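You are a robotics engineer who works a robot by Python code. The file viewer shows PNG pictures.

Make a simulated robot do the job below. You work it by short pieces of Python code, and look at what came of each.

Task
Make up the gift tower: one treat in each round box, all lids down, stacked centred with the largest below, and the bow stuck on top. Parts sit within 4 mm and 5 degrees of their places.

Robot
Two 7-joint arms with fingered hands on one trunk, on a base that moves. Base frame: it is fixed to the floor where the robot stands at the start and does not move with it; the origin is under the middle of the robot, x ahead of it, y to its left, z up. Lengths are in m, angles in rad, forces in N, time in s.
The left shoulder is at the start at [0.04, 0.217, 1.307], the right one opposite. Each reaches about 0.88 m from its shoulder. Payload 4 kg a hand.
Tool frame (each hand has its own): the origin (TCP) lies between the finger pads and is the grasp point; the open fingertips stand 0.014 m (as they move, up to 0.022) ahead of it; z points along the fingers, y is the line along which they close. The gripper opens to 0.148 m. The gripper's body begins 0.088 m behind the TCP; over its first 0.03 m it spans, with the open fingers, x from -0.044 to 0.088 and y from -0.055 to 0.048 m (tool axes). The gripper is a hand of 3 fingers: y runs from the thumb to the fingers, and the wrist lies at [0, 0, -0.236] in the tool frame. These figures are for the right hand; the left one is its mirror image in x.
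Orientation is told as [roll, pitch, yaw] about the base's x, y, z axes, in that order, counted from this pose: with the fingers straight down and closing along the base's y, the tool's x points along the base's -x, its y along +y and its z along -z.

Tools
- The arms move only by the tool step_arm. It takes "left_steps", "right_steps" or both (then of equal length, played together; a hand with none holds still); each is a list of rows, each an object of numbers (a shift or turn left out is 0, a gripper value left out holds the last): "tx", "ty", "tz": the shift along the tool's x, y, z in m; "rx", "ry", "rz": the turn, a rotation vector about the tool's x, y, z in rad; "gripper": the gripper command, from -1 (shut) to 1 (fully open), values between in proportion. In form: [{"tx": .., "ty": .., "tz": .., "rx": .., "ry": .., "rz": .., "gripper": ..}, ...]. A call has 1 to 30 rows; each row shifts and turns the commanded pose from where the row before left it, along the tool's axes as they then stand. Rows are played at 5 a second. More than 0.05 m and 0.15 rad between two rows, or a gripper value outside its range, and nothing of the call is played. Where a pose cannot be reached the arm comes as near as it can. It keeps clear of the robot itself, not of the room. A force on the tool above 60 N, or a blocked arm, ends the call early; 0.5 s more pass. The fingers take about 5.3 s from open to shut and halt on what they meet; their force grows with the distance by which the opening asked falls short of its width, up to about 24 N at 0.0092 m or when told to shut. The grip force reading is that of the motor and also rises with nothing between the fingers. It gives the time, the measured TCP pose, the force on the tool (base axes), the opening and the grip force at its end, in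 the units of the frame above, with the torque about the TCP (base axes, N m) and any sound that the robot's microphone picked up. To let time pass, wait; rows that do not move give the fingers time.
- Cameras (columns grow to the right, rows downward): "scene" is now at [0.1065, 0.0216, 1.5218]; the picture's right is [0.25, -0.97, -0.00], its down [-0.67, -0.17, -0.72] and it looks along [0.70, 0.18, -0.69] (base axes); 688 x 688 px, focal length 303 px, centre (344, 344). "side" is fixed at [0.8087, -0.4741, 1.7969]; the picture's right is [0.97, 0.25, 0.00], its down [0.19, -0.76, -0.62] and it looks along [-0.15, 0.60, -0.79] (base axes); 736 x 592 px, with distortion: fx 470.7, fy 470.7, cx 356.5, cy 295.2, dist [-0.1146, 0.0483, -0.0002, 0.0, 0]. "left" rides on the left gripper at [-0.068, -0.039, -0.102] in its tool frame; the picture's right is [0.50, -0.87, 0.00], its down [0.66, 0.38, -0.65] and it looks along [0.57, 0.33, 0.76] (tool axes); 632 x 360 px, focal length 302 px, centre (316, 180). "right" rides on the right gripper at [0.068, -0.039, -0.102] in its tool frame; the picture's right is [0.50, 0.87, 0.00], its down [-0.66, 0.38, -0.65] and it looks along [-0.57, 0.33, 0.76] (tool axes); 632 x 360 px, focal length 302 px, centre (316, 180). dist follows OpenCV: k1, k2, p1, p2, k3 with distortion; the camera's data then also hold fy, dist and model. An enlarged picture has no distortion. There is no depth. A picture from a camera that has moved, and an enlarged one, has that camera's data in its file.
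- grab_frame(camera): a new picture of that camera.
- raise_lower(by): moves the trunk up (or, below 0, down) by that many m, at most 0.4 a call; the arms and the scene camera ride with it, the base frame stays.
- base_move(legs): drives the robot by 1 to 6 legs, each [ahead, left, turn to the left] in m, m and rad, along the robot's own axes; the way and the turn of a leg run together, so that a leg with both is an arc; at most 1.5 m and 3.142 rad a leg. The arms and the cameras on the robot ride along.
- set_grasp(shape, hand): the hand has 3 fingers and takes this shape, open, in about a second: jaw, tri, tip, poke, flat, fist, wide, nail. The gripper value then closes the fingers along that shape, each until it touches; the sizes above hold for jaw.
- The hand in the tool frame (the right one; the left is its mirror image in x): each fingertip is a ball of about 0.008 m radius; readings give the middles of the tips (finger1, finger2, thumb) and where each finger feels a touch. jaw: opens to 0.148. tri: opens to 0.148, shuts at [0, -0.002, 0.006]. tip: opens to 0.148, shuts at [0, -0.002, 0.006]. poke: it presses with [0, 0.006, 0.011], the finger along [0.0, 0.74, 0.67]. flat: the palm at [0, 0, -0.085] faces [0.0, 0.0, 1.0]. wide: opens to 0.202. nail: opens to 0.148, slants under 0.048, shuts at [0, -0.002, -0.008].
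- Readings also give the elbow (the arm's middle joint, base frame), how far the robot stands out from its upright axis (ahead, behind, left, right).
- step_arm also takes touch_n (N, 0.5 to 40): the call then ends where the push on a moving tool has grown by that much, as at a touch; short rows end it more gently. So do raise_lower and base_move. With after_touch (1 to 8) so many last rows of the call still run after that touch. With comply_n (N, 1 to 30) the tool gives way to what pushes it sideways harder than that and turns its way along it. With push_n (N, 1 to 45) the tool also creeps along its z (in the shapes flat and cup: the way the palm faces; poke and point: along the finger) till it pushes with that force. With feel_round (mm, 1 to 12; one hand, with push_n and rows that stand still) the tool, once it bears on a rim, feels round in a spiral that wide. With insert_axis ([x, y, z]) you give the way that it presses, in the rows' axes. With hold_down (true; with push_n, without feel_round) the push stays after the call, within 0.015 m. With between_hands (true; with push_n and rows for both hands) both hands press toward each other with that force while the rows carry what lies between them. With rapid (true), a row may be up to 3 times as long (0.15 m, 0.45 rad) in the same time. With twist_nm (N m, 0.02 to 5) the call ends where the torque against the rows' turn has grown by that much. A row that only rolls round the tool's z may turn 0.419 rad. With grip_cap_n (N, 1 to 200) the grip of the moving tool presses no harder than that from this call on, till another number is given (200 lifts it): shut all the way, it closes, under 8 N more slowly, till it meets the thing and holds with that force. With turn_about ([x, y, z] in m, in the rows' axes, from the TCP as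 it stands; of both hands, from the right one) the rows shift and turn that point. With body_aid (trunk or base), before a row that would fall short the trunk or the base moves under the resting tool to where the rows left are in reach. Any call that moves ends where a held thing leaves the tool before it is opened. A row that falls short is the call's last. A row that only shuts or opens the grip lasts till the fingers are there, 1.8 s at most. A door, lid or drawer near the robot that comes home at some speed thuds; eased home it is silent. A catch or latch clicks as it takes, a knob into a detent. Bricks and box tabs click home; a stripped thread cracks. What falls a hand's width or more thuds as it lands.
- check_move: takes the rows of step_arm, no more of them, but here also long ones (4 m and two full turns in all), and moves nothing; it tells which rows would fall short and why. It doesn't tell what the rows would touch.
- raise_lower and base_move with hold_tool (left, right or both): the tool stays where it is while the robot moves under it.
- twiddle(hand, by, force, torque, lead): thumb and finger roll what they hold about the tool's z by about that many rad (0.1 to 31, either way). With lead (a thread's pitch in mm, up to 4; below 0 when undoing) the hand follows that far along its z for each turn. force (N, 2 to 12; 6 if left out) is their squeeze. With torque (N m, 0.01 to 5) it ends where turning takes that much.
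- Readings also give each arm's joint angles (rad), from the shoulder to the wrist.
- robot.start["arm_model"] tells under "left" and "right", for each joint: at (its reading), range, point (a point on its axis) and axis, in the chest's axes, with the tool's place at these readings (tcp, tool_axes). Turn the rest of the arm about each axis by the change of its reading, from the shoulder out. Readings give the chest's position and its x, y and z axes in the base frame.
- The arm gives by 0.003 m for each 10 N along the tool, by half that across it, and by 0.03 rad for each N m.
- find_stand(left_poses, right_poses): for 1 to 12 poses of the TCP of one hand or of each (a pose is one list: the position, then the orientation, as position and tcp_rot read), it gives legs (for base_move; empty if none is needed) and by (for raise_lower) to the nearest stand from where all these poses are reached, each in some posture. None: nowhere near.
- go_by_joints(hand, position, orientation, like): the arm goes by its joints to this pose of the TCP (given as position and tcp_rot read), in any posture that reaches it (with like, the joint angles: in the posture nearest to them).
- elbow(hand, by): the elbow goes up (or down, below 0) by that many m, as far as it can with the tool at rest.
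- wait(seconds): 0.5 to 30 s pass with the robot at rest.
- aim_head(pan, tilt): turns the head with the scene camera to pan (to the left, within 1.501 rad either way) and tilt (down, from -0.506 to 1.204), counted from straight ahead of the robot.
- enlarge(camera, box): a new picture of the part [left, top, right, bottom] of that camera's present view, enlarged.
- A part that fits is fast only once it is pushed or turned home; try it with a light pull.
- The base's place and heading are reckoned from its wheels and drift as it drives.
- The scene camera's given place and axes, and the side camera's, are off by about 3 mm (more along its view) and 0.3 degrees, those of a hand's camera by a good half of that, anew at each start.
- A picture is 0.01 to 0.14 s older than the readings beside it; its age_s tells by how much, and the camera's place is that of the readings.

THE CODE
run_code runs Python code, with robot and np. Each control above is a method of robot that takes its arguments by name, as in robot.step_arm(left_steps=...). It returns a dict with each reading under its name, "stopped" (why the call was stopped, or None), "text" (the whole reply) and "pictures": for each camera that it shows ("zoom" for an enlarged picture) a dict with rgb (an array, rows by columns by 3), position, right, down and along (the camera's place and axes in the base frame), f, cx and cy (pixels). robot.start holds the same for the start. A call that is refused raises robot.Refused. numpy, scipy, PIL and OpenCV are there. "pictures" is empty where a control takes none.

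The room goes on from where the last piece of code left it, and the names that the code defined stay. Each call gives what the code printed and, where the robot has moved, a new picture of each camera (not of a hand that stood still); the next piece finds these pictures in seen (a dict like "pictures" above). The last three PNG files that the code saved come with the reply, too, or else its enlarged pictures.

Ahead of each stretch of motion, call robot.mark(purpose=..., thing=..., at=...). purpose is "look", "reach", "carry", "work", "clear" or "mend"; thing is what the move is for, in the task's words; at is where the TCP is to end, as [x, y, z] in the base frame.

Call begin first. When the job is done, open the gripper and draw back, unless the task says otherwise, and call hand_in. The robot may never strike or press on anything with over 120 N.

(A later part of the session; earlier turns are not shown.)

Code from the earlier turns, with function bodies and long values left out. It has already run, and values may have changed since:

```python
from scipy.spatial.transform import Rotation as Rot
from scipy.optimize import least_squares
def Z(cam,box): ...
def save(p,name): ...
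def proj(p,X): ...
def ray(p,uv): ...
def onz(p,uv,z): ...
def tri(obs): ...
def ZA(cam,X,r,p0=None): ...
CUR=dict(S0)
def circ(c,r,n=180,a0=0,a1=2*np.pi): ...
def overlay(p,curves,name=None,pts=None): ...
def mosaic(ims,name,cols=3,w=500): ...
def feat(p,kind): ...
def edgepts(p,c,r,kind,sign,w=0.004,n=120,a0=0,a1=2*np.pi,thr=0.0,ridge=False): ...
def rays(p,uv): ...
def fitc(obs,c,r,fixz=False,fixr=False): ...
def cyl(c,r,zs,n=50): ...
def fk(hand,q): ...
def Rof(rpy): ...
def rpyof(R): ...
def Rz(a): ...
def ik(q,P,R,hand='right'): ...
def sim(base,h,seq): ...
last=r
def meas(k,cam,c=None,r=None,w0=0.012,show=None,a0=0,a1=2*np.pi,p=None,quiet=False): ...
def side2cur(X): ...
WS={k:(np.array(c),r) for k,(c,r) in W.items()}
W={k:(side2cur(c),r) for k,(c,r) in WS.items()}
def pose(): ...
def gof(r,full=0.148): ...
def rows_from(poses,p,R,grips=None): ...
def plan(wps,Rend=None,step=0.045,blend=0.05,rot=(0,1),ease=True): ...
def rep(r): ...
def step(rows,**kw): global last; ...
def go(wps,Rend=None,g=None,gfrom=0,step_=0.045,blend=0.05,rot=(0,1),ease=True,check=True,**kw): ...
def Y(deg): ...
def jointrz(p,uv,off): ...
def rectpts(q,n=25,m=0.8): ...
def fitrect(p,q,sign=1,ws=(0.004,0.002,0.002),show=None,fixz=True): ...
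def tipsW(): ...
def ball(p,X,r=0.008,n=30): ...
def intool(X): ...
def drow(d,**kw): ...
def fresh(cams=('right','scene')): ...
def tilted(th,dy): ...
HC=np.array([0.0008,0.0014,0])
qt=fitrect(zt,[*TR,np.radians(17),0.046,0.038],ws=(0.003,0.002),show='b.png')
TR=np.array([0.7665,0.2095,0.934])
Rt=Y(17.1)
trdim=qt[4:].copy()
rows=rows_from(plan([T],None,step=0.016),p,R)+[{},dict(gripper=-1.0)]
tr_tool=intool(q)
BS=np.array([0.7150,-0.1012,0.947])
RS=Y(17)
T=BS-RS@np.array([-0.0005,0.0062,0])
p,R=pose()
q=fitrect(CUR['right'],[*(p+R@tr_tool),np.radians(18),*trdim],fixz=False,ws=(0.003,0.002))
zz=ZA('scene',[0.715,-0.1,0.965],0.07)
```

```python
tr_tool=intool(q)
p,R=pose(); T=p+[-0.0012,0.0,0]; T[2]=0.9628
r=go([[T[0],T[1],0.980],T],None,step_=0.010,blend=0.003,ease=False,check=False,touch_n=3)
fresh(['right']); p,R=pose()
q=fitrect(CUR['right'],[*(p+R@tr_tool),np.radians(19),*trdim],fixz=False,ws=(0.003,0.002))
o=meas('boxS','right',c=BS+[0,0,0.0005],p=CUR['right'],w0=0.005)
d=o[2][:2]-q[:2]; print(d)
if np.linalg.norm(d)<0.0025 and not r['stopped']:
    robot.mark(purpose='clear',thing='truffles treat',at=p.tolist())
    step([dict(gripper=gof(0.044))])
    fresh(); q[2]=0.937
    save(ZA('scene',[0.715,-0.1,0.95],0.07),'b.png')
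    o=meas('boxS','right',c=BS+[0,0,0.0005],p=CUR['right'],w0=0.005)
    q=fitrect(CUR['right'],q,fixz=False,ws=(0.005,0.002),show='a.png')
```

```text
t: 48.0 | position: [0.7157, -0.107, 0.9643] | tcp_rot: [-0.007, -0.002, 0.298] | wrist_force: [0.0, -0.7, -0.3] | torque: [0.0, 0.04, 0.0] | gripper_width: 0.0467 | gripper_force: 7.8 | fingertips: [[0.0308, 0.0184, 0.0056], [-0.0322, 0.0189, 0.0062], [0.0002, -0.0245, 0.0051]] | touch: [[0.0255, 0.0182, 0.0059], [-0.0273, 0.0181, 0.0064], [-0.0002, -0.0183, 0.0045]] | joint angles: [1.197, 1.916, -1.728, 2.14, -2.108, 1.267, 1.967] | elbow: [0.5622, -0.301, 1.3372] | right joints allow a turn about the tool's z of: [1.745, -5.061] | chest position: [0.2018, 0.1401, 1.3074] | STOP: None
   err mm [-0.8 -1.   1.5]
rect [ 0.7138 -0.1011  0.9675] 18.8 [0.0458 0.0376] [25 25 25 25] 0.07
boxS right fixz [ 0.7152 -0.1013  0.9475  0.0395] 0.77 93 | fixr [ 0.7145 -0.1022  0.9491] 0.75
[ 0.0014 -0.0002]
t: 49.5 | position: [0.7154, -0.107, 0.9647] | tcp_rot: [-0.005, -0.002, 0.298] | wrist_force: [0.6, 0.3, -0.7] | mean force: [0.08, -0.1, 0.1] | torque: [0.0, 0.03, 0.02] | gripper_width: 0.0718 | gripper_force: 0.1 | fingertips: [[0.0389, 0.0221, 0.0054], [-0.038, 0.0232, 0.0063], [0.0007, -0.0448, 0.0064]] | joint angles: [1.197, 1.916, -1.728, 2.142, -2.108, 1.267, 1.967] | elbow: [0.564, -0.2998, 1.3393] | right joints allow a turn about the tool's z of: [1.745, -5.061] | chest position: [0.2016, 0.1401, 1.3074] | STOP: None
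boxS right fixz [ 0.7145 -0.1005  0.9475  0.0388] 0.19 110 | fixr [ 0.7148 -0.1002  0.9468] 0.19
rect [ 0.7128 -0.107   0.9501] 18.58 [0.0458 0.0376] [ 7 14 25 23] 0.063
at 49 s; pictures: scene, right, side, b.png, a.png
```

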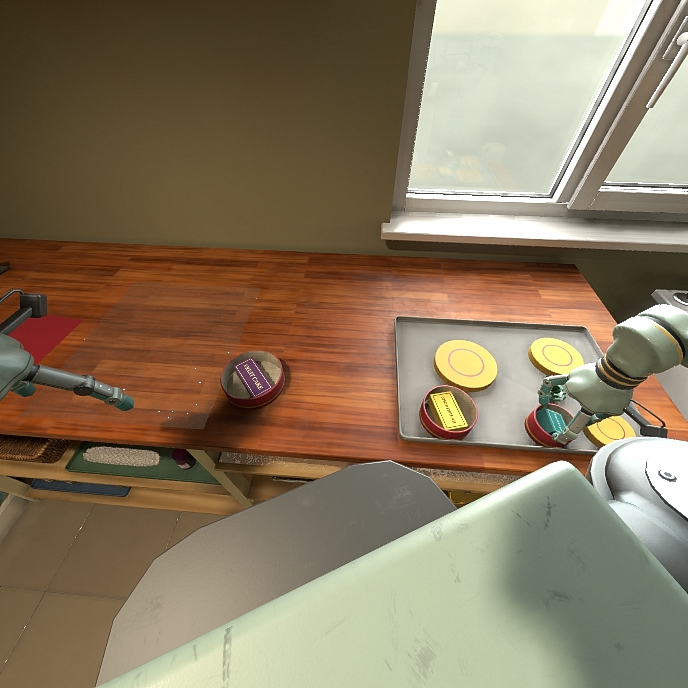

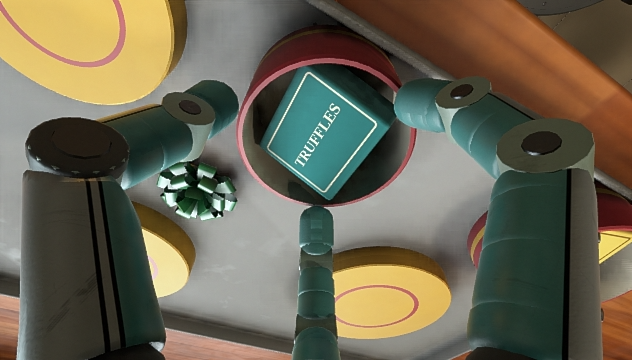

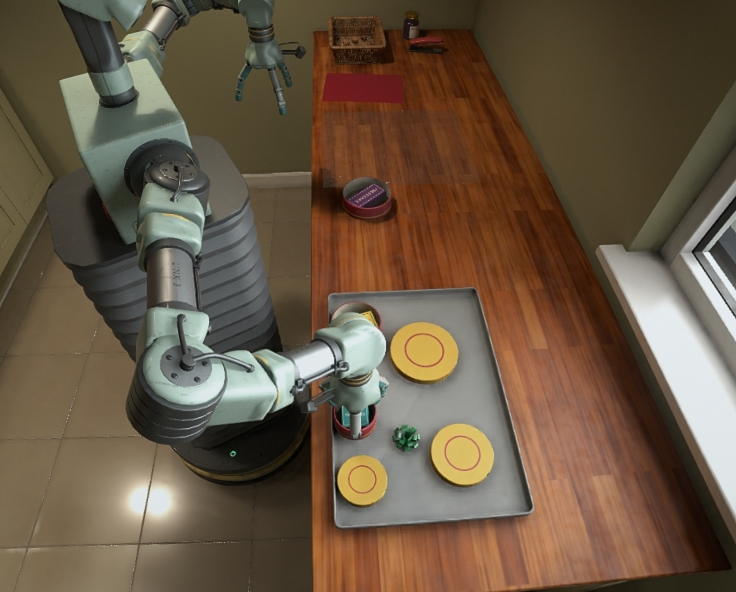

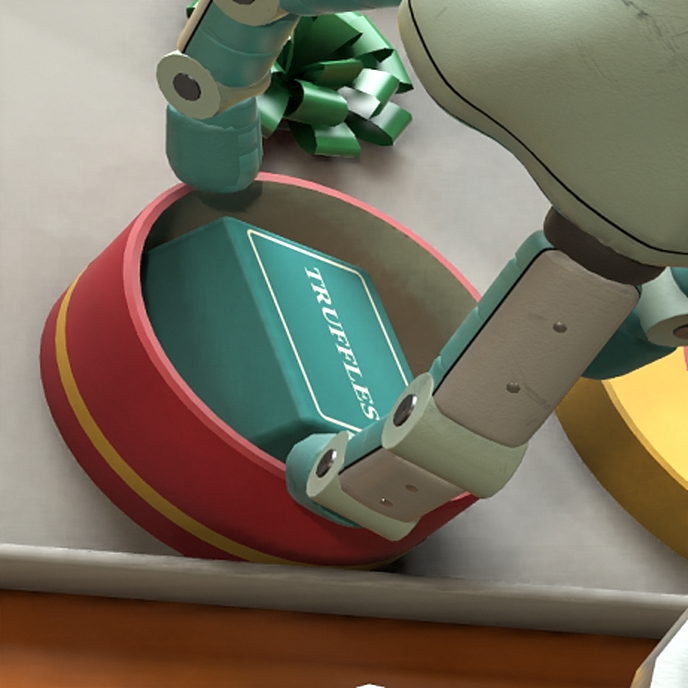

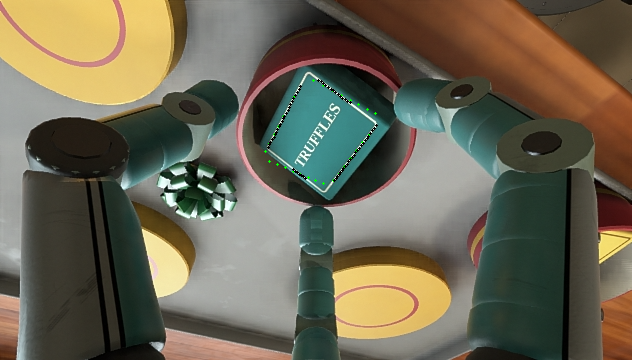

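```python
CUR.update(seen)
zh=ZA('right',[0.7145,-0.102,0.945],0.058); zs=ZA('scene',[0.715,-0.1,0.95],0.07)
def pnp(obs,q0,dims):
    L,Wd=dims; C=np.array([[-L/2,-Wd/2,0],[-L/2,Wd/2,0],[L/2,Wd/2,0],[L/2,-Wd/2,0]])
    def res(q):
        X=Rot.from_euler('xyz',q[3:]).apply(C)+q[:3]
        return np.concatenate([proj(p,X[i])[0]-np.array(uv) for p,i,uv in obs])
    s=least_squares(res,q0); print(s.x[:3],np.degrees(s.x[3:]),s.fun.round(1)); return s.x
h=CUR['right']
qq=pnp([(h,0,(307,71)),(h,1,(376.5,123)),(h,2,(324.5,193)),(h,3,(266,146.5))],[0.713,-0.105,0.945,0.3,0,0.3],trdim)
def corners(q,L=0.0513,Wd=0.0477,H=0.03):
    return Rot.from_euler('xyz',q[3:]).apply([[sx*L/2,sy*Wd/2,z] for z in (0,-H) for sx,sy in [(-1,-1),(-1,1),(1,1),(1,-1)]])+q[:3]
C=corners(qq); print(C, np.linalg.norm(C[:,:2]-[0.7146,-0.1004],axis=1))
overlay(zh,[C],'a.png'); overlay(zs,[C+[0.001,0,-0.0015]],'b.png')
save(ZA('side',[0.7117,-0.105,0.95],0.06),'c.png')
```

```text
[ 0.7147 -0.1069  0.9462] [26.1781  0.3854 18.7837] [-0.1 -0.6  0.2  0.3 -0.7 -0.7  0.6  1. ]
[[ 0.6973 -0.1355  0.9358]
 [ 0.6836 -0.0949  0.9569]
 [ 0.7322 -0.0784  0.9565]
 [ 0.7458 -0.1189  0.9355]
 [ 0.6928 -0.123   0.9089]
 [ 0.6792 -0.0824  0.9299]
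 [ 0.7277 -0.0659  0.9296]
 [ 0.7414 -0.1065  0.9086]] [0.0391 0.0315 0.0282 0.0363 0.0314 0.0397 0.0369 0.0275]
at 49 s; pictures: a.png, b.png, c.png
```

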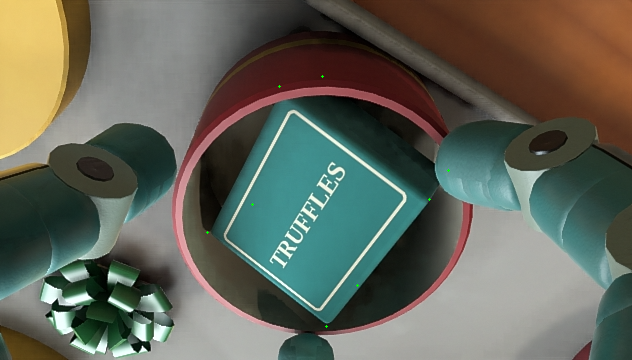

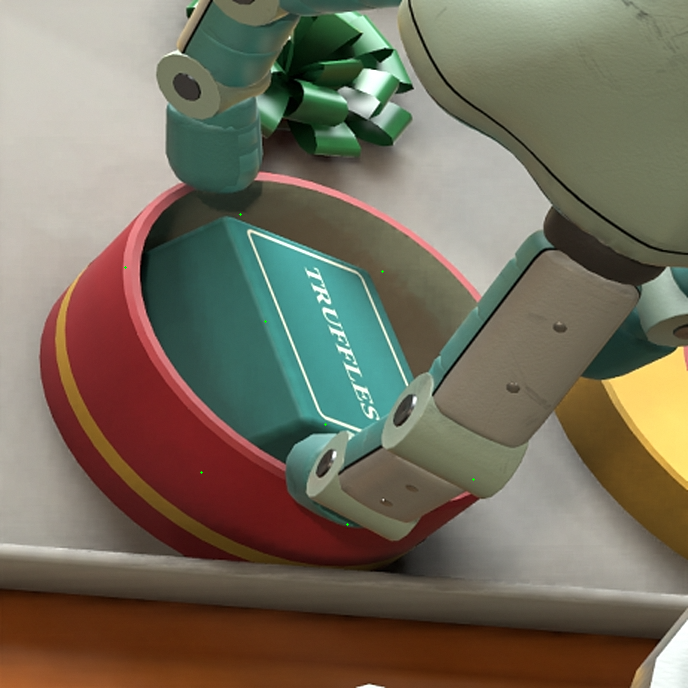

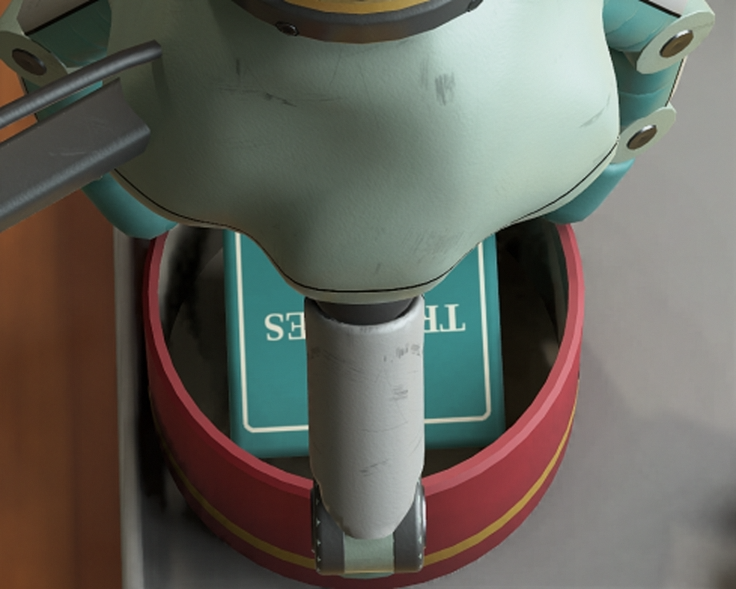

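```python
BSc=np.array([0.7136,-0.0995,0]); ey=np.array([-0.322,0.947,0]); ex=np.array([0.947,0.322,0])
def loc(y,z,x=0): return BSc+ey*y+ex*x+[0,0,z]
robot.mark(purpose='mend',thing='truffles treat, press it flat in the small box',at=loc(0.012,0.9505).tolist())
p,R=pose()
rows=rows_from([(p+[0,0,0.009],R),(loc(0.003,0.977,-0.001),R)],p,R)+[dict(gripper=-1.0)]
step(rows,grip_cap_n=15)
r=go([loc(0.0045,0.968,-0.001),loc(0.009,0.961),loc(0.011,0.956),loc(0.012,0.9505)],None,step_=0.004,blend=0.003,ease=False,check=False,touch_n=8)
fresh()
save(ZA('scene',[0.715,-0.1,0.95],0.07),'b.png')
```

```text
t: 53.2 | position: [0.7125, -0.0972, 0.9767] | tcp_rot: [-0.003, -0.002, 0.299] | wrist_force: [0.1, -0.1, -0.2] | torque: [0.05, -0.01, -0.02] | gripper_width: 0.0 | gripper_force: 3.1 | fingertips: [[0.0072, 0.0023, 0.0064], [-0.0061, 0.0025, 0.0073], [0.0002, -0.0085, 0.0067]] | joint angles: [1.23, 1.92, -1.702, 2.178, -2.124, 1.34, 1.969] | elbow: [0.5624, -0.3036, 1.3368] | right joints allow a turn about the tool's z of: [1.047, -5.236] | chest position: [0.2016, 0.1401, 1.3072] | STOP: None
t: 55.4 | position: [0.7096, -0.0877, 0.9518] | tcp_rot: [-0.004, -0.004, 0.299] | wrist_force: [-0.3, 0.1, 6.3] | torque: [0.03, -0.04, -0.01] | gripper_width: 0.0 | gripper_force: 13.6 | fingertips: [[0.0072, 0.0028, 0.0057], [-0.0061, 0.0023, 0.0056], [0.0002, -0.0085, 0.0067]] | touch: [-, [-0.0016, 0.0018, 0.0099], -] | joint angles: [1.222, 1.868, -1.777, 2.169, -2.164, 1.258, 2.061] | elbow: [0.5786, -0.2905, 1.328] | right joints allow a turn about the tool's z of: [1.047, -5.236] | chest position: [0.1999, 0.1412, 1.3067] | STOP: None
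   err mm [-0.136  0.436  1.3  ]
at 55 s; pictures: scene, right, side, b.png
```

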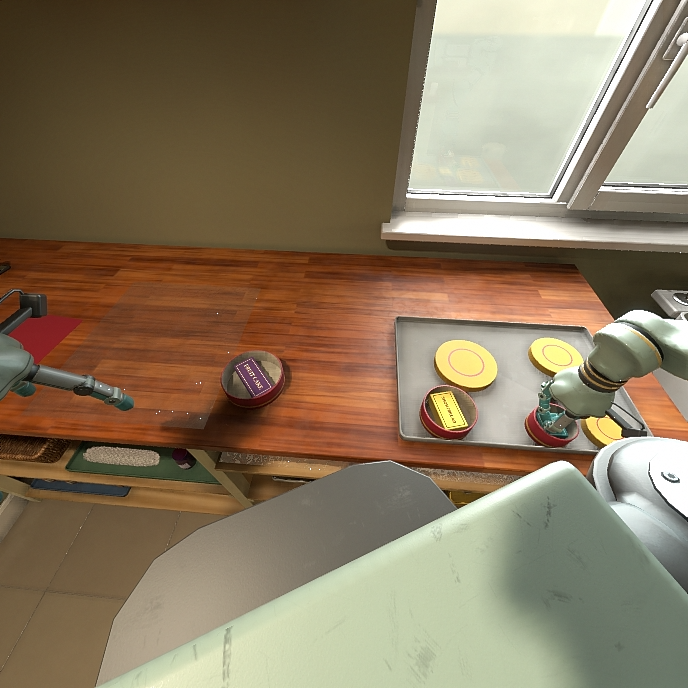

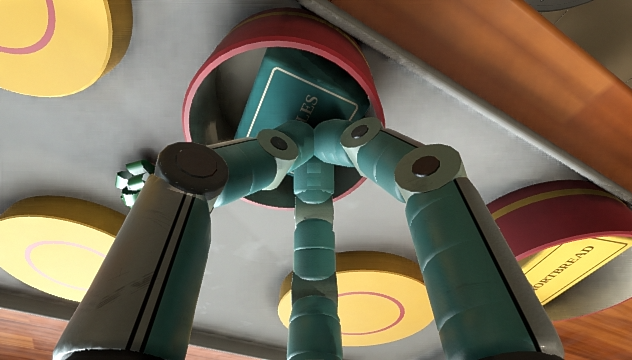

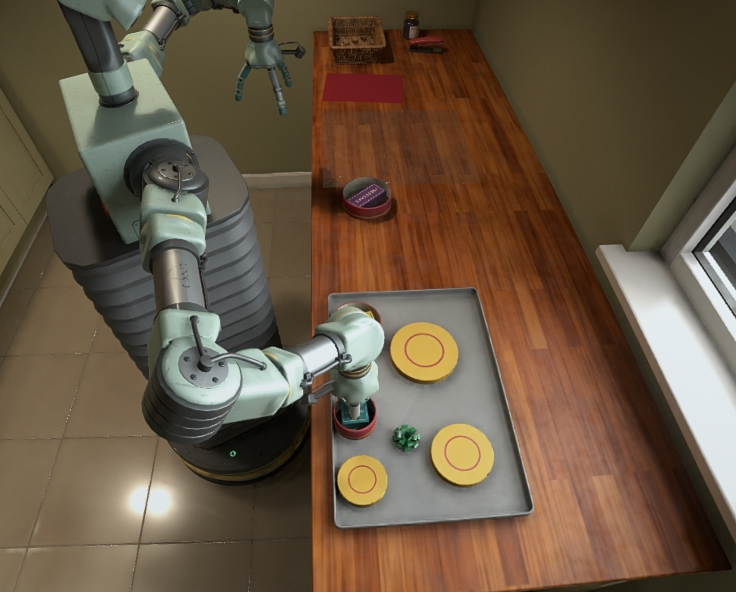

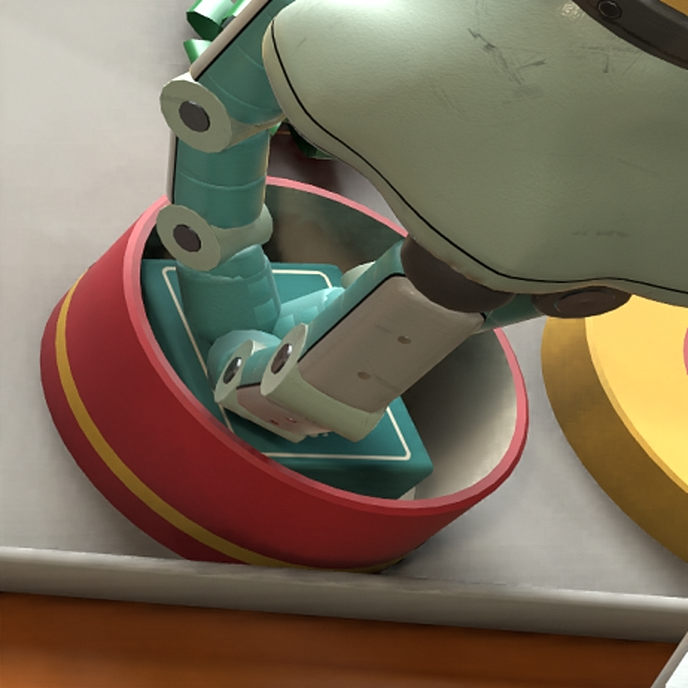

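```python
CUR.update(seen)
zs=ZA('scene',[0.715,-0.1,0.95],0.07); h=CUR['right']
print([onz(zs,uv,0.9355) for uv in [(163,266),(323,272),(411,459)]], (onz(zs,(163,266),0.9355)+onz(zs,(411,459),0.9355))/2)
o2=meas('boxS','scene',w0=0.005)
A,B=[onz(h,uv,0.937) for uv in [(274,66.5),(358,105)]]; print(A,B,np.linalg.norm(A-B), (A+B)/2+0.0229*np.cross(B-A,[0,0,1])/np.linalg.norm(B-A))
o=meas('boxS','right',c=BS+[0,0,0.0005],p=h,w0=0.005)
zd=ZA('side',[0.7117,-0.105,0.94],0.06); save(zd,'c.png'); meas('boxS','side',c=WS['boxS'][0],w0=0.005)
```

```text
[array([ 0.7277, -0.0706,  0.9355]), array([ 0.7409, -0.1052,  0.9355]), array([ 0.6979, -0.1222,  0.9355])] [ 0.7128 -0.0964  0.9355]
boxS scene fixz [ 0.7153 -0.1001  0.946   0.0388] 0.07 98 | fixr [ 0.7181 -0.1019  0.9424] 0.07
[ 0.6964 -0.1237  0.937 ] [ 0.6826 -0.0889  0.937 ] 0.037445453995916825 [ 0.7108 -0.0978  0.937 ]
boxS right fixz [ 0.7135 -0.1009  0.9475  0.0383] 0.16 85 | fixr [ 0.7145 -0.1002  0.9457] 0.16
boxS side fixz [ 0.7115 -0.1043  0.946   0.039 ] 0.06 88 | fixr [ 0.7114 -0.1039  0.9451] 0.06
at 55 s; pictures: c.png
```

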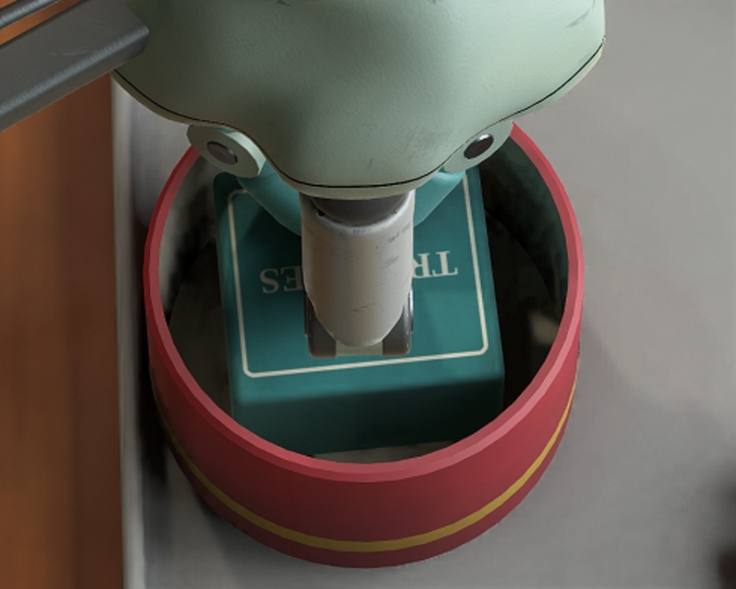

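```python
p,R=pose()
robot.mark(purpose='mend',thing='truffles treat, centre it in the small box',at=(p+[0.0033,-0.0042,0.0006]).tolist())
step([drow([0.0011,-0.0014,0.0005]),drow([0.0011,-0.0014,0.0001]),drow([0.0011,-0.0014,0.0])])
fresh()
zd=ZA('side',[0.7117,-0.105,0.94],0.06); o=meas('boxS','side',c=WS['boxS'][0],w0=0.006)
save(ZA('scene',[0.715,-0.1,0.95],0.07),'b.png')
qd=fitrect(zd,[0.7105,-0.103,0.9355,np.radians(20.5),*trdim],ws=(0.003,0.002),show='c.png')
```

```text
t: 56.6 | position: [0.7119, -0.0911, 0.9516] | tcp_rot: [0.0, -0.004, 0.303] | wrist_force: [-0.3, 0.0, 3.8] | torque: [0.01, -0.02, -0.02] | gripper_width: 0.0 | gripper_force: 2.2 | fingertips: [[0.0063, 0.0036, 0.007], [-0.0046, 0.0031, 0.0062], [0.0001, -0.0071, 0.0064]] | joint angles: [1.22, 1.873, -1.777, 2.154, -2.149, 1.248, 2.039] | elbow: [0.5771, -0.294, 1.3286] | right joints allow a turn about the tool's z of: [1.047, -5.236] | chest position: [0.2002, 0.1413, 1.3066] | STOP: None
boxS side fixz [ 0.7116 -0.1046  0.946   0.039 ] 0.05 86 | fixr [ 0.7115 -0.1044  0.9454] 0.05
rect [ 0.7094 -0.1019  0.9355] 20.42 [0.0461 0.0376] [23 25  0 14] 0.031
at 57 s; pictures: scene, right, side, b.png, c.png
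```

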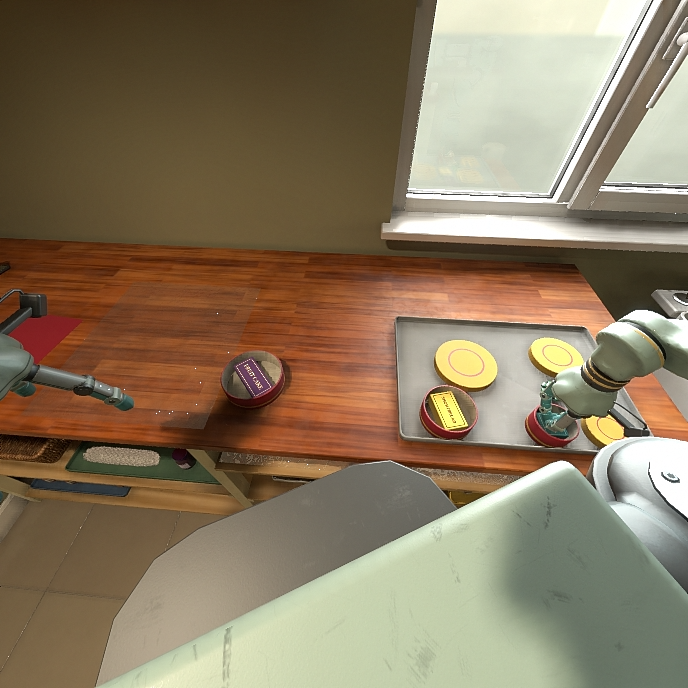

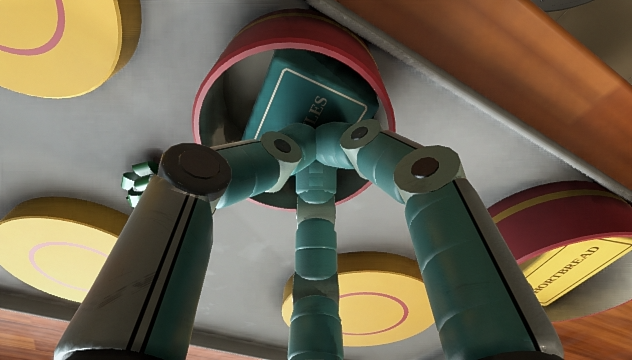

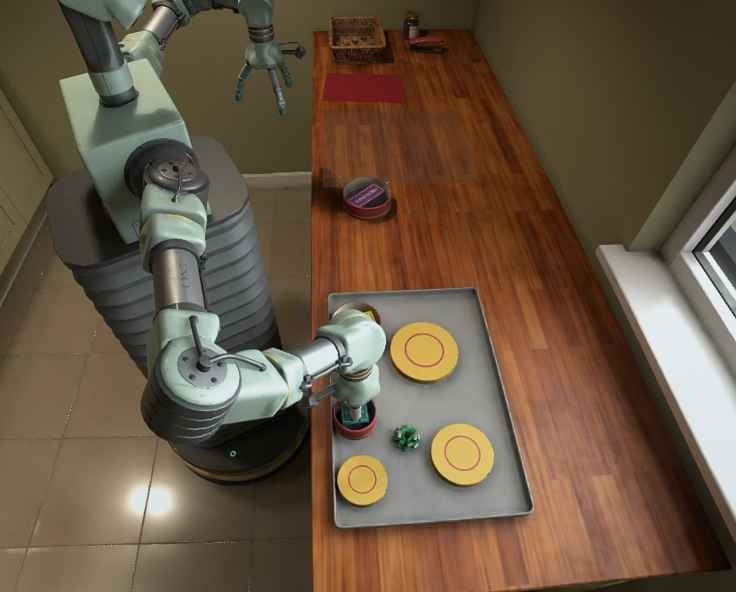

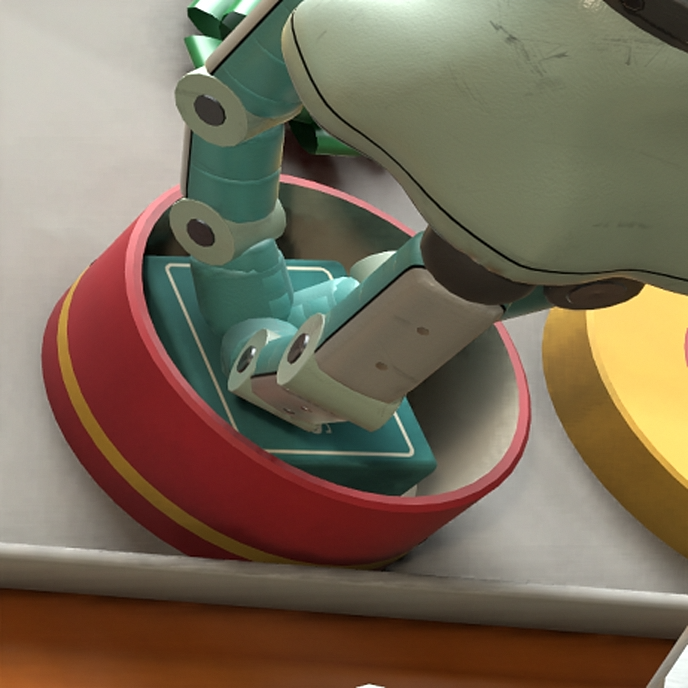

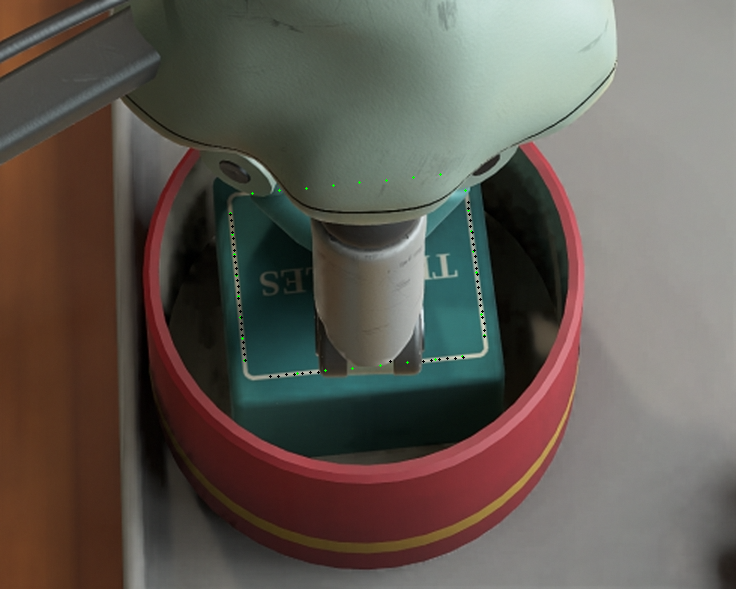

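```python
step([drow([0.0010,-0.0012,-0.0005]),drow([0.0010,-0.0012,0.0]),drow([0.0010,-0.0012,0.0])])
fresh()
zd=ZA('side',[0.7117,-0.105,0.94],0.06); o=meas('boxS','side',c=WS['boxS'][0],w0=0.006)
save(ZA('scene',[0.715,-0.1,0.95],0.07),'b.png')
qd=fitrect(zd,[0.7105,-0.103,0.9355,np.radians(20.5),*trdim],ws=(0.003,0.002),show='c.png')
```

```text
t: 57.8 | position: [0.7151, -0.0933, 0.9509] | tcp_rot: [0.0, -0.001, 0.301] | wrist_force: [-0.6, 0.0, 4.0] | torque: [0.04, 0.08, 0.0] | gripper_width: 0.0 | gripper_force: 14.9 | fingertips: [[0.0051, 0.0021, 0.0055], [-0.0046, 0.0031, 0.0062], [0.0001, -0.0071, 0.0064]] | joint angles: [1.218, 1.874, -1.775, 2.138, -2.136, 1.244, 2.019] | elbow: [0.5751, -0.2945, 1.3281] | right joints allow a turn about the tool's z of: [1.047, -5.236] | chest position: [0.2002, 0.1412, 1.3066] | STOP: None
boxS side fixz [ 0.7117 -0.1047  0.946   0.039 ] 0.05 81 | fixr [ 0.7117 -0.1044  0.9453] 0.05
rect [ 0.7099 -0.1025  0.9355] 20.42 [0.0461 0.037 ] [19 25  1 12] 0.044
at 58 s; pictures: scene, right, side, b.png, c.png
```

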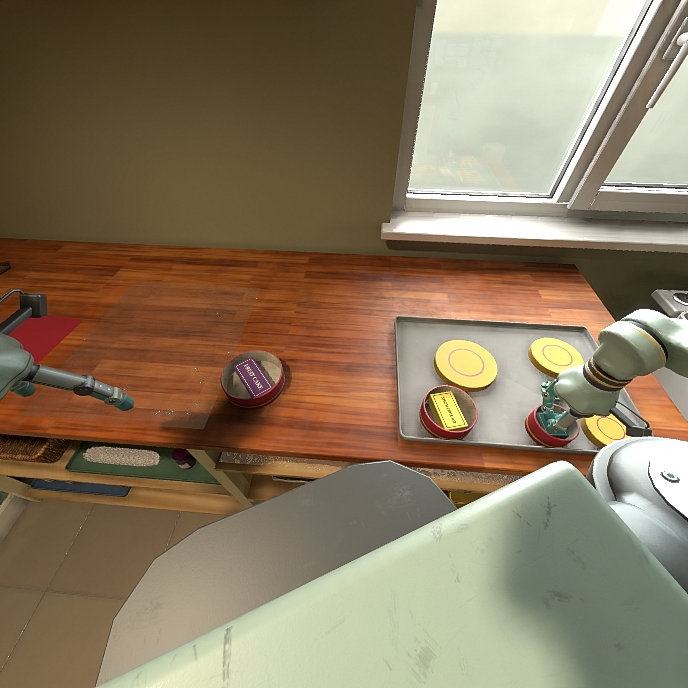

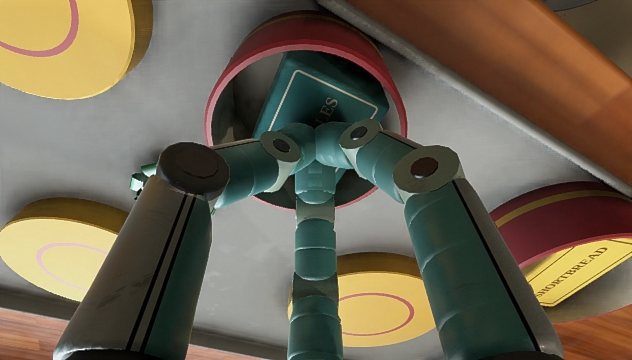

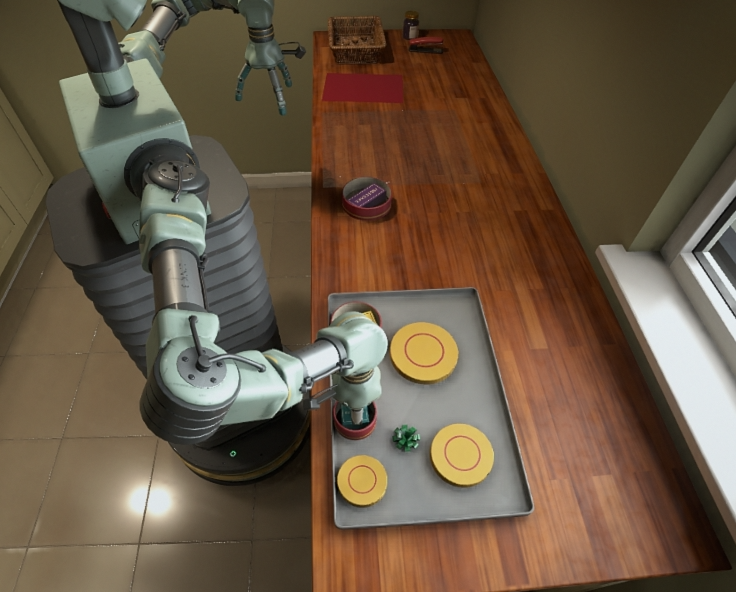

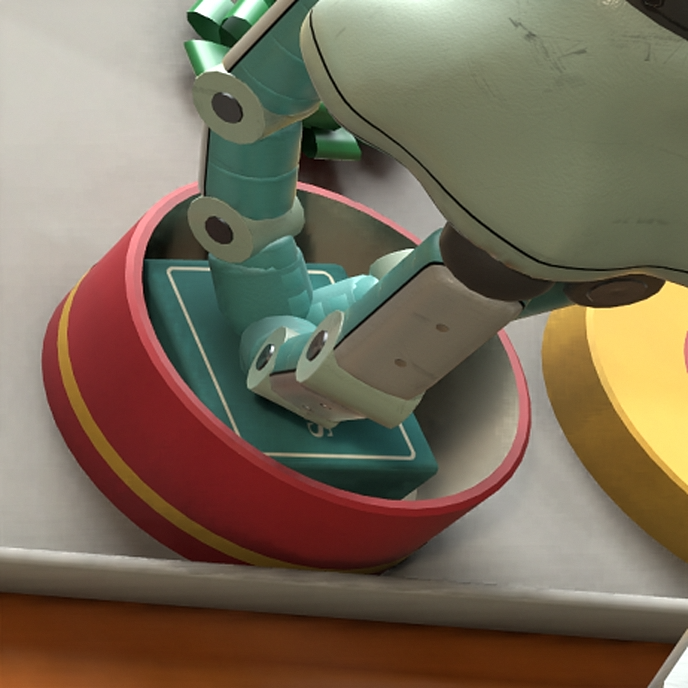

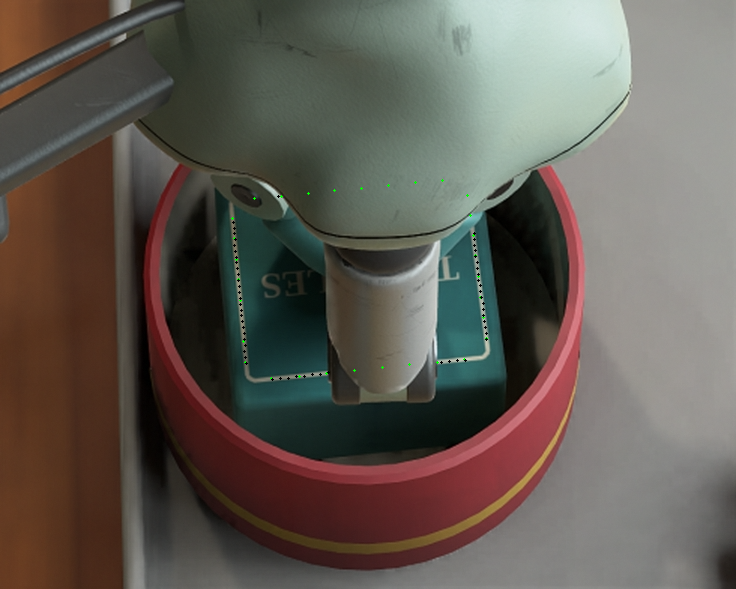

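```python
LS=np.array([0.7595,-0.2160,0.922]); Rl=Y(-11.5)
p,R=pose(); T=LS+[0,0,0.043]
robot.mark(purpose='reach',thing='small lid',at=[0.7595,-0.216,0.92])
go([[p[0],p[1],0.99],[T[0],T[1],0.99],T],Rl,g=gof(0.061),gfrom=2,rot=(0.15,0.9),step_=0.016,blend=0.025)
if abs(last['right_gripper_width']-0.106)>0.004: step([dict(gripper=gof(0.061))])
fresh()
zd=ZA('scene',[0.715,-0.1,0.94],0.06); o=meas('boxS','scene',w0=0.005)
qd=fitrect(zd,[0.7135,-0.0975,0.9355,np.radians(21.4),*trdim],ws=(0.003,0.002),show='c.png')
o=meas('lidS','right',c=LS,p=CUR['right'],w0=0.005,show='a.png')
print(intool(o[2])+HC, jointrz(CUR['right'],(500,78),0.0085))
```

```text
CHECK 13 every row is in reach
right fingertips at the last pose, as now bent (base frame): [[0.755, -0.215, 0.958], [0.765, -0.216, 0.958], [0.758, -0.225, 0.958]]
t: 61.1 | position: [0.7592, -0.2182, 0.9637] | tcp_rot: [0.002, 0.004, -0.204] | wrist_force: [0.4, -1.1, 0.1] | torque: [-0.01, -0.02, -0.01] | gripper_width: 0.1058 | gripper_force: 0.0 | fingertips: [[0.054, 0.0306, 0.0064], [-0.0522, 0.0307, 0.0058], [0.0004, -0.0613, 0.0059]] | joint angles: [1.292, 2.009, -1.815, 1.78, -1.894, 1.246, 1.963] | elbow: [0.5316, -0.316, 1.3337] | right joints allow a turn about the tool's z of: [1.047, -4.887] | chest position: [0.2023, 0.1399, 1.3069] | STOP: None
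   err mm [-0.3 -2.2 -1.3]
boxS scene fixz [ 0.7156 -0.1005  0.946   0.0388] 0.07 120 | fixr [ 0.7181 -0.1022  0.9427] 0.07
rect [ 0.7132 -0.0973  0.9355] 21.51 [0.0459 0.0376] [25 25 25 25] 0.03
lidS right fixz [ 0.7593 -0.2166  0.922   0.0251] 0.02 120 | fixr [ 0.7584 -0.217   0.9238] 0.02
[0.0008 0.0029 0.0417] [ 0.0703 -0.0111]
at 61 s; pictures: scene, right, side, c.png, a.png
```

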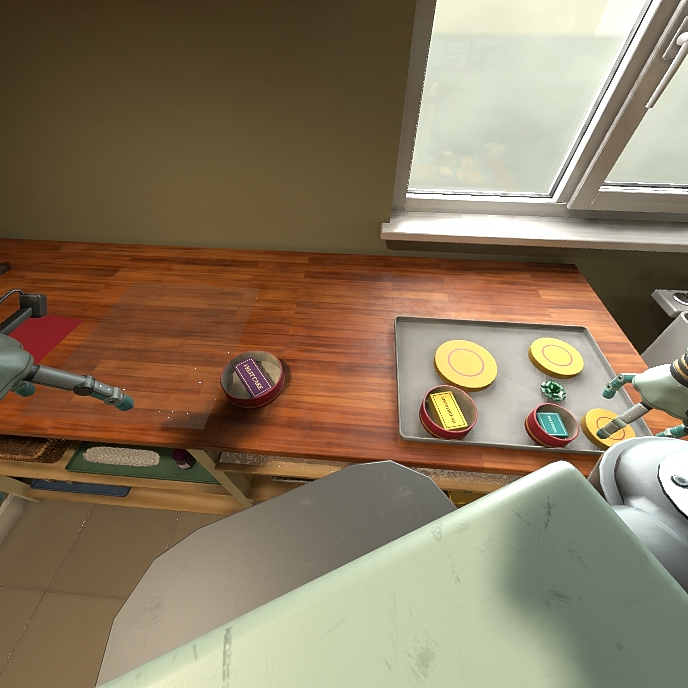

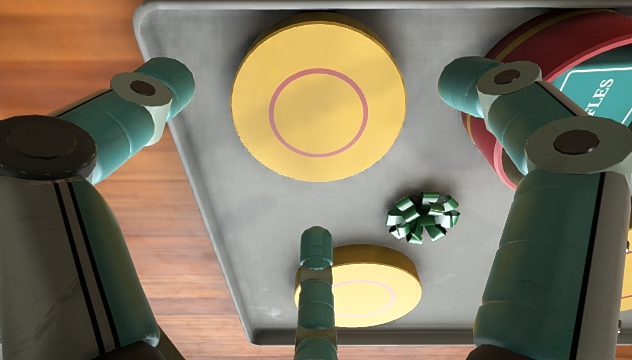

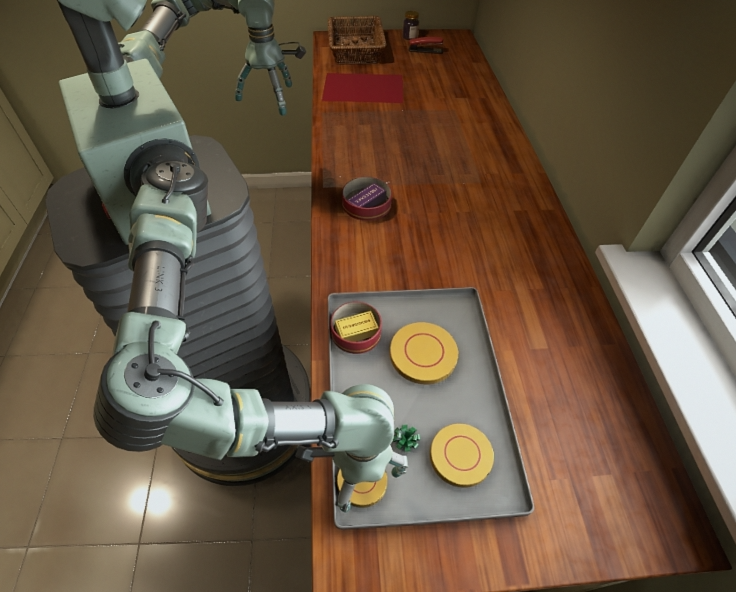

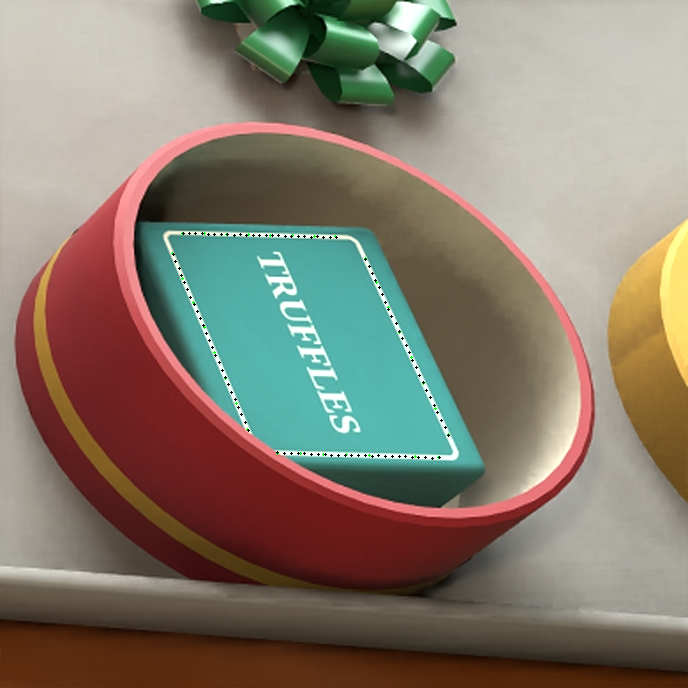

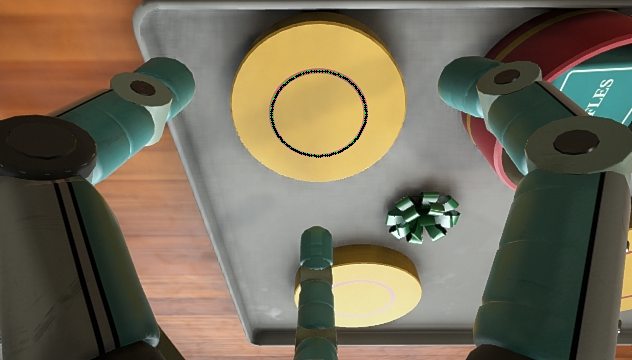

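```python
def fitring3(p,uv,c,r):
    D=rays(p,uv); o=p['position']
    def res(q):
        n=np.array([q[3],q[4],1.]); X=o+D*(((q[:3]-o)@n)/(D@n))[:,None]
        return np.linalg.norm(X-q[:3],axis=1)-r
    s=least_squares(res,[*c[:3],0,0],loss='cauchy',f_scale=0.0002,x_scale=[.001,.001,.001,.01,.01])
    print('  ring3',s.x[:3],'normal xy',s.x[3:],round(np.median(abs(s.fun))*1000,3),len(uv)); return s.x
def lidpose(k,c,cam='right',p=None,show=None):
    p,uv,q=meas(k,cam,c=c,p=(CUR['right'] if cam=='right' and p is None else p),w0=0.006,quiet=True,show=show)
    return fitring3(p,uv,q,W[k][1])
lidpose('lidS',LS)
p,R=pose(); T=np.array([0.7585,-0.2158,0.9205])
rows=rows_from(plan([[T[0],T[1],0.945],T],None,step=0.018,blend=0.01),p,R)+[{},dict(gripper=-1.0)]
step(rows,grip_cap_n=12); print((pose()[0]-T)*1000)
fresh(['right'])
q=lidpose('lidS',LS); print(intool(q))
```

```text
ring3 [ 0.7584 -0.217   0.9238] normal xy [ 0.0015 -0.0036] 0.019 120
t: 63.7 | position: [0.7597, -0.2162, 0.9199] | tcp_rot: [0.002, 0.004, -0.204] | wrist_force: [0.4, 0.2, 0.5] | mean force: [-0.04, 0.24, 0.2] | torque: [0.0, 0.0, -0.03] | gripper_width: 0.0862 | gripper_force: 11.9 | fingertips: [[0.0436, 0.0251, 0.0062], [-0.0434, 0.0234, 0.0064], [0.0007, -0.0523, 0.0063]] | touch: [[0.0382, 0.0214, 0.0062], [-0.0379, 0.022, 0.0063], [-0.0002, -0.0483, 0.0065]] | joint angles: [1.36, 1.951, -1.979, 1.733, -1.89, 1.124, 2.021] | elbow: [0.548, -0.3103, 1.3184] | right joints allow a turn about the tool's z of: [1.047, -5.061] | chest position: [0.2024, 0.1402, 1.3072] | STOP: None
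[ 1.2 -0.4 -0.6]
  ring3 [ 0.757  -0.2181  0.9242] normal xy [-0.0005 -0.0111] 0.014 120
[ 0.0022 -0.0024 -0.0043]
at 64 s; pictures: scene, right, side
```

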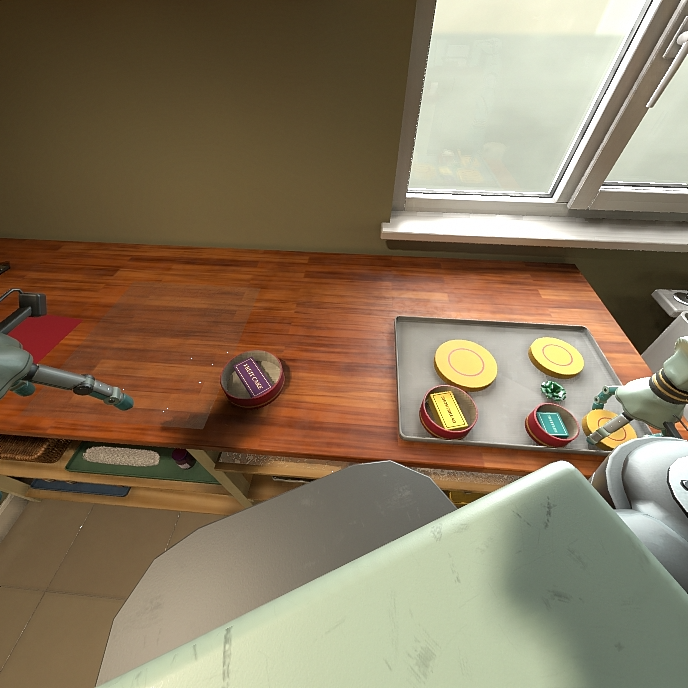

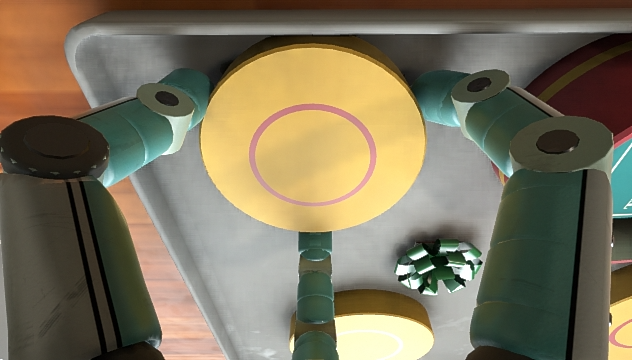

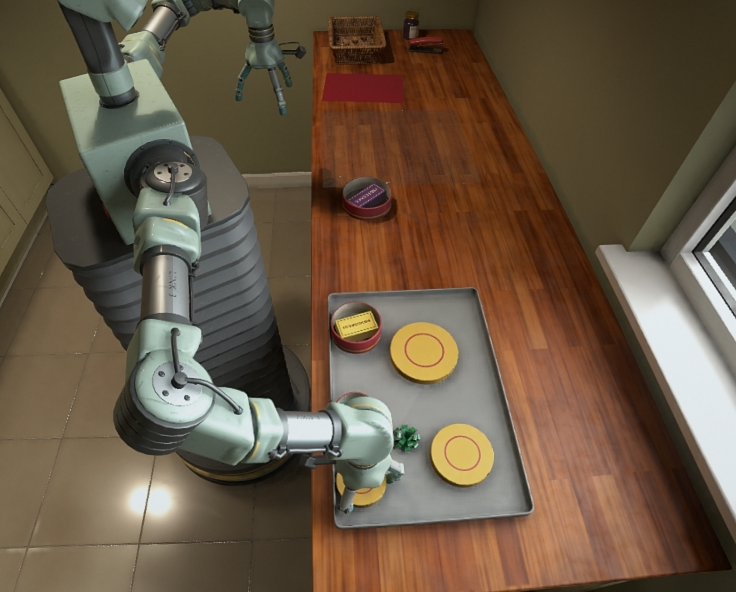

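```python
ls_tool=intool(q)
BS=np.array([0.7146,-0.1002,0.9467]); RS=Y(0)
T=BS-RS@ls_tool; T[2]=0.976
p,_=pose()
robot.mark(purpose='carry',thing='small lid onto the small box',at=[float(T[0]),float(T[1]),0.947])
go([[p[0],p[1],0.992],[T[0],T[1],0.992],T],RS,rot=(0.15,0.95),step_=0.03,blend=0.025)
fresh()
p,R=pose()
q=lidpose('lidS',p+R@ls_tool); print(intool(q))
a=meas('lidS','scene',c=q[:3]-[0,0,0.002],p=ZA('scene',q[:3]-[0,0,0.02],0.07),w0=0.006,show='a.png')
def cur2side(X): return Rz(-0.0165)@(np.array(X[:3],float)-[0.8193,0.0871,0])+[0.819,0.0814,0]
b=meas('lidS','side',c=cur2side(q)-[0,0,0.002],p=ZA('side',cur2side(q)-[0,0,0.02],0.07),w0=0.006,show='b.png')
```

```text
CHECK 9 every row is in reach
right fingertips at the last pose, as now bent (base frame): [[0.672, -0.073, 0.971], [0.759, -0.073, 0.971], [0.716, -0.15, 0.971]]
t: 66.0 | position: [0.7142, -0.0977, 0.9779] | tcp_rot: [-0.005, 0.001, 0.002] | wrist_force: [-0.2, -0.6, -0.8] | torque: [0.02, -0.03, -0.01] | gripper_width: 0.0863 | gripper_force: 12.6 | fingertips: [[0.0436, 0.0251, 0.0062], [-0.0431, 0.025, 0.0061], [0.0007, -0.0523, 0.0063]] | touch: [[0.0385, 0.0223, 0.006], [-0.0383, 0.0218, 0.0064], [-0.0005, -0.0469, 0.0059]] | joint angles: [1.251, 1.918, -1.712, 2.164, -2.122, 1.354, 2.248] | elbow: [0.562, -0.3006, 1.3354] | right joints allow a turn about the tool's z of: [0.873, -5.411] | chest position: [0.2013, 0.1407, 1.3076] | STOP: None
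   err mm [-2.6349  0.1159  1.9   ]
  ring3 [ 0.7139 -0.0999  0.979 ] normal xy [ 0.0007 -0.0043] 0.019 120
[ 0.0003 -0.0022 -0.001 ]
lidS scene fixz [ 0.7157 -0.0994  0.977   0.0247] 0.02 88 | fixr [ 0.7167 -0.1001  0.9757] 0.02
lidS side fixz [ 0.7111 -0.1028  0.977   0.0249] 0.01 52 | fixr [ 0.7115 -0.1042  0.9802] 0.01
at 66 s; pictures: scene, right, side, a.png, b.png
```

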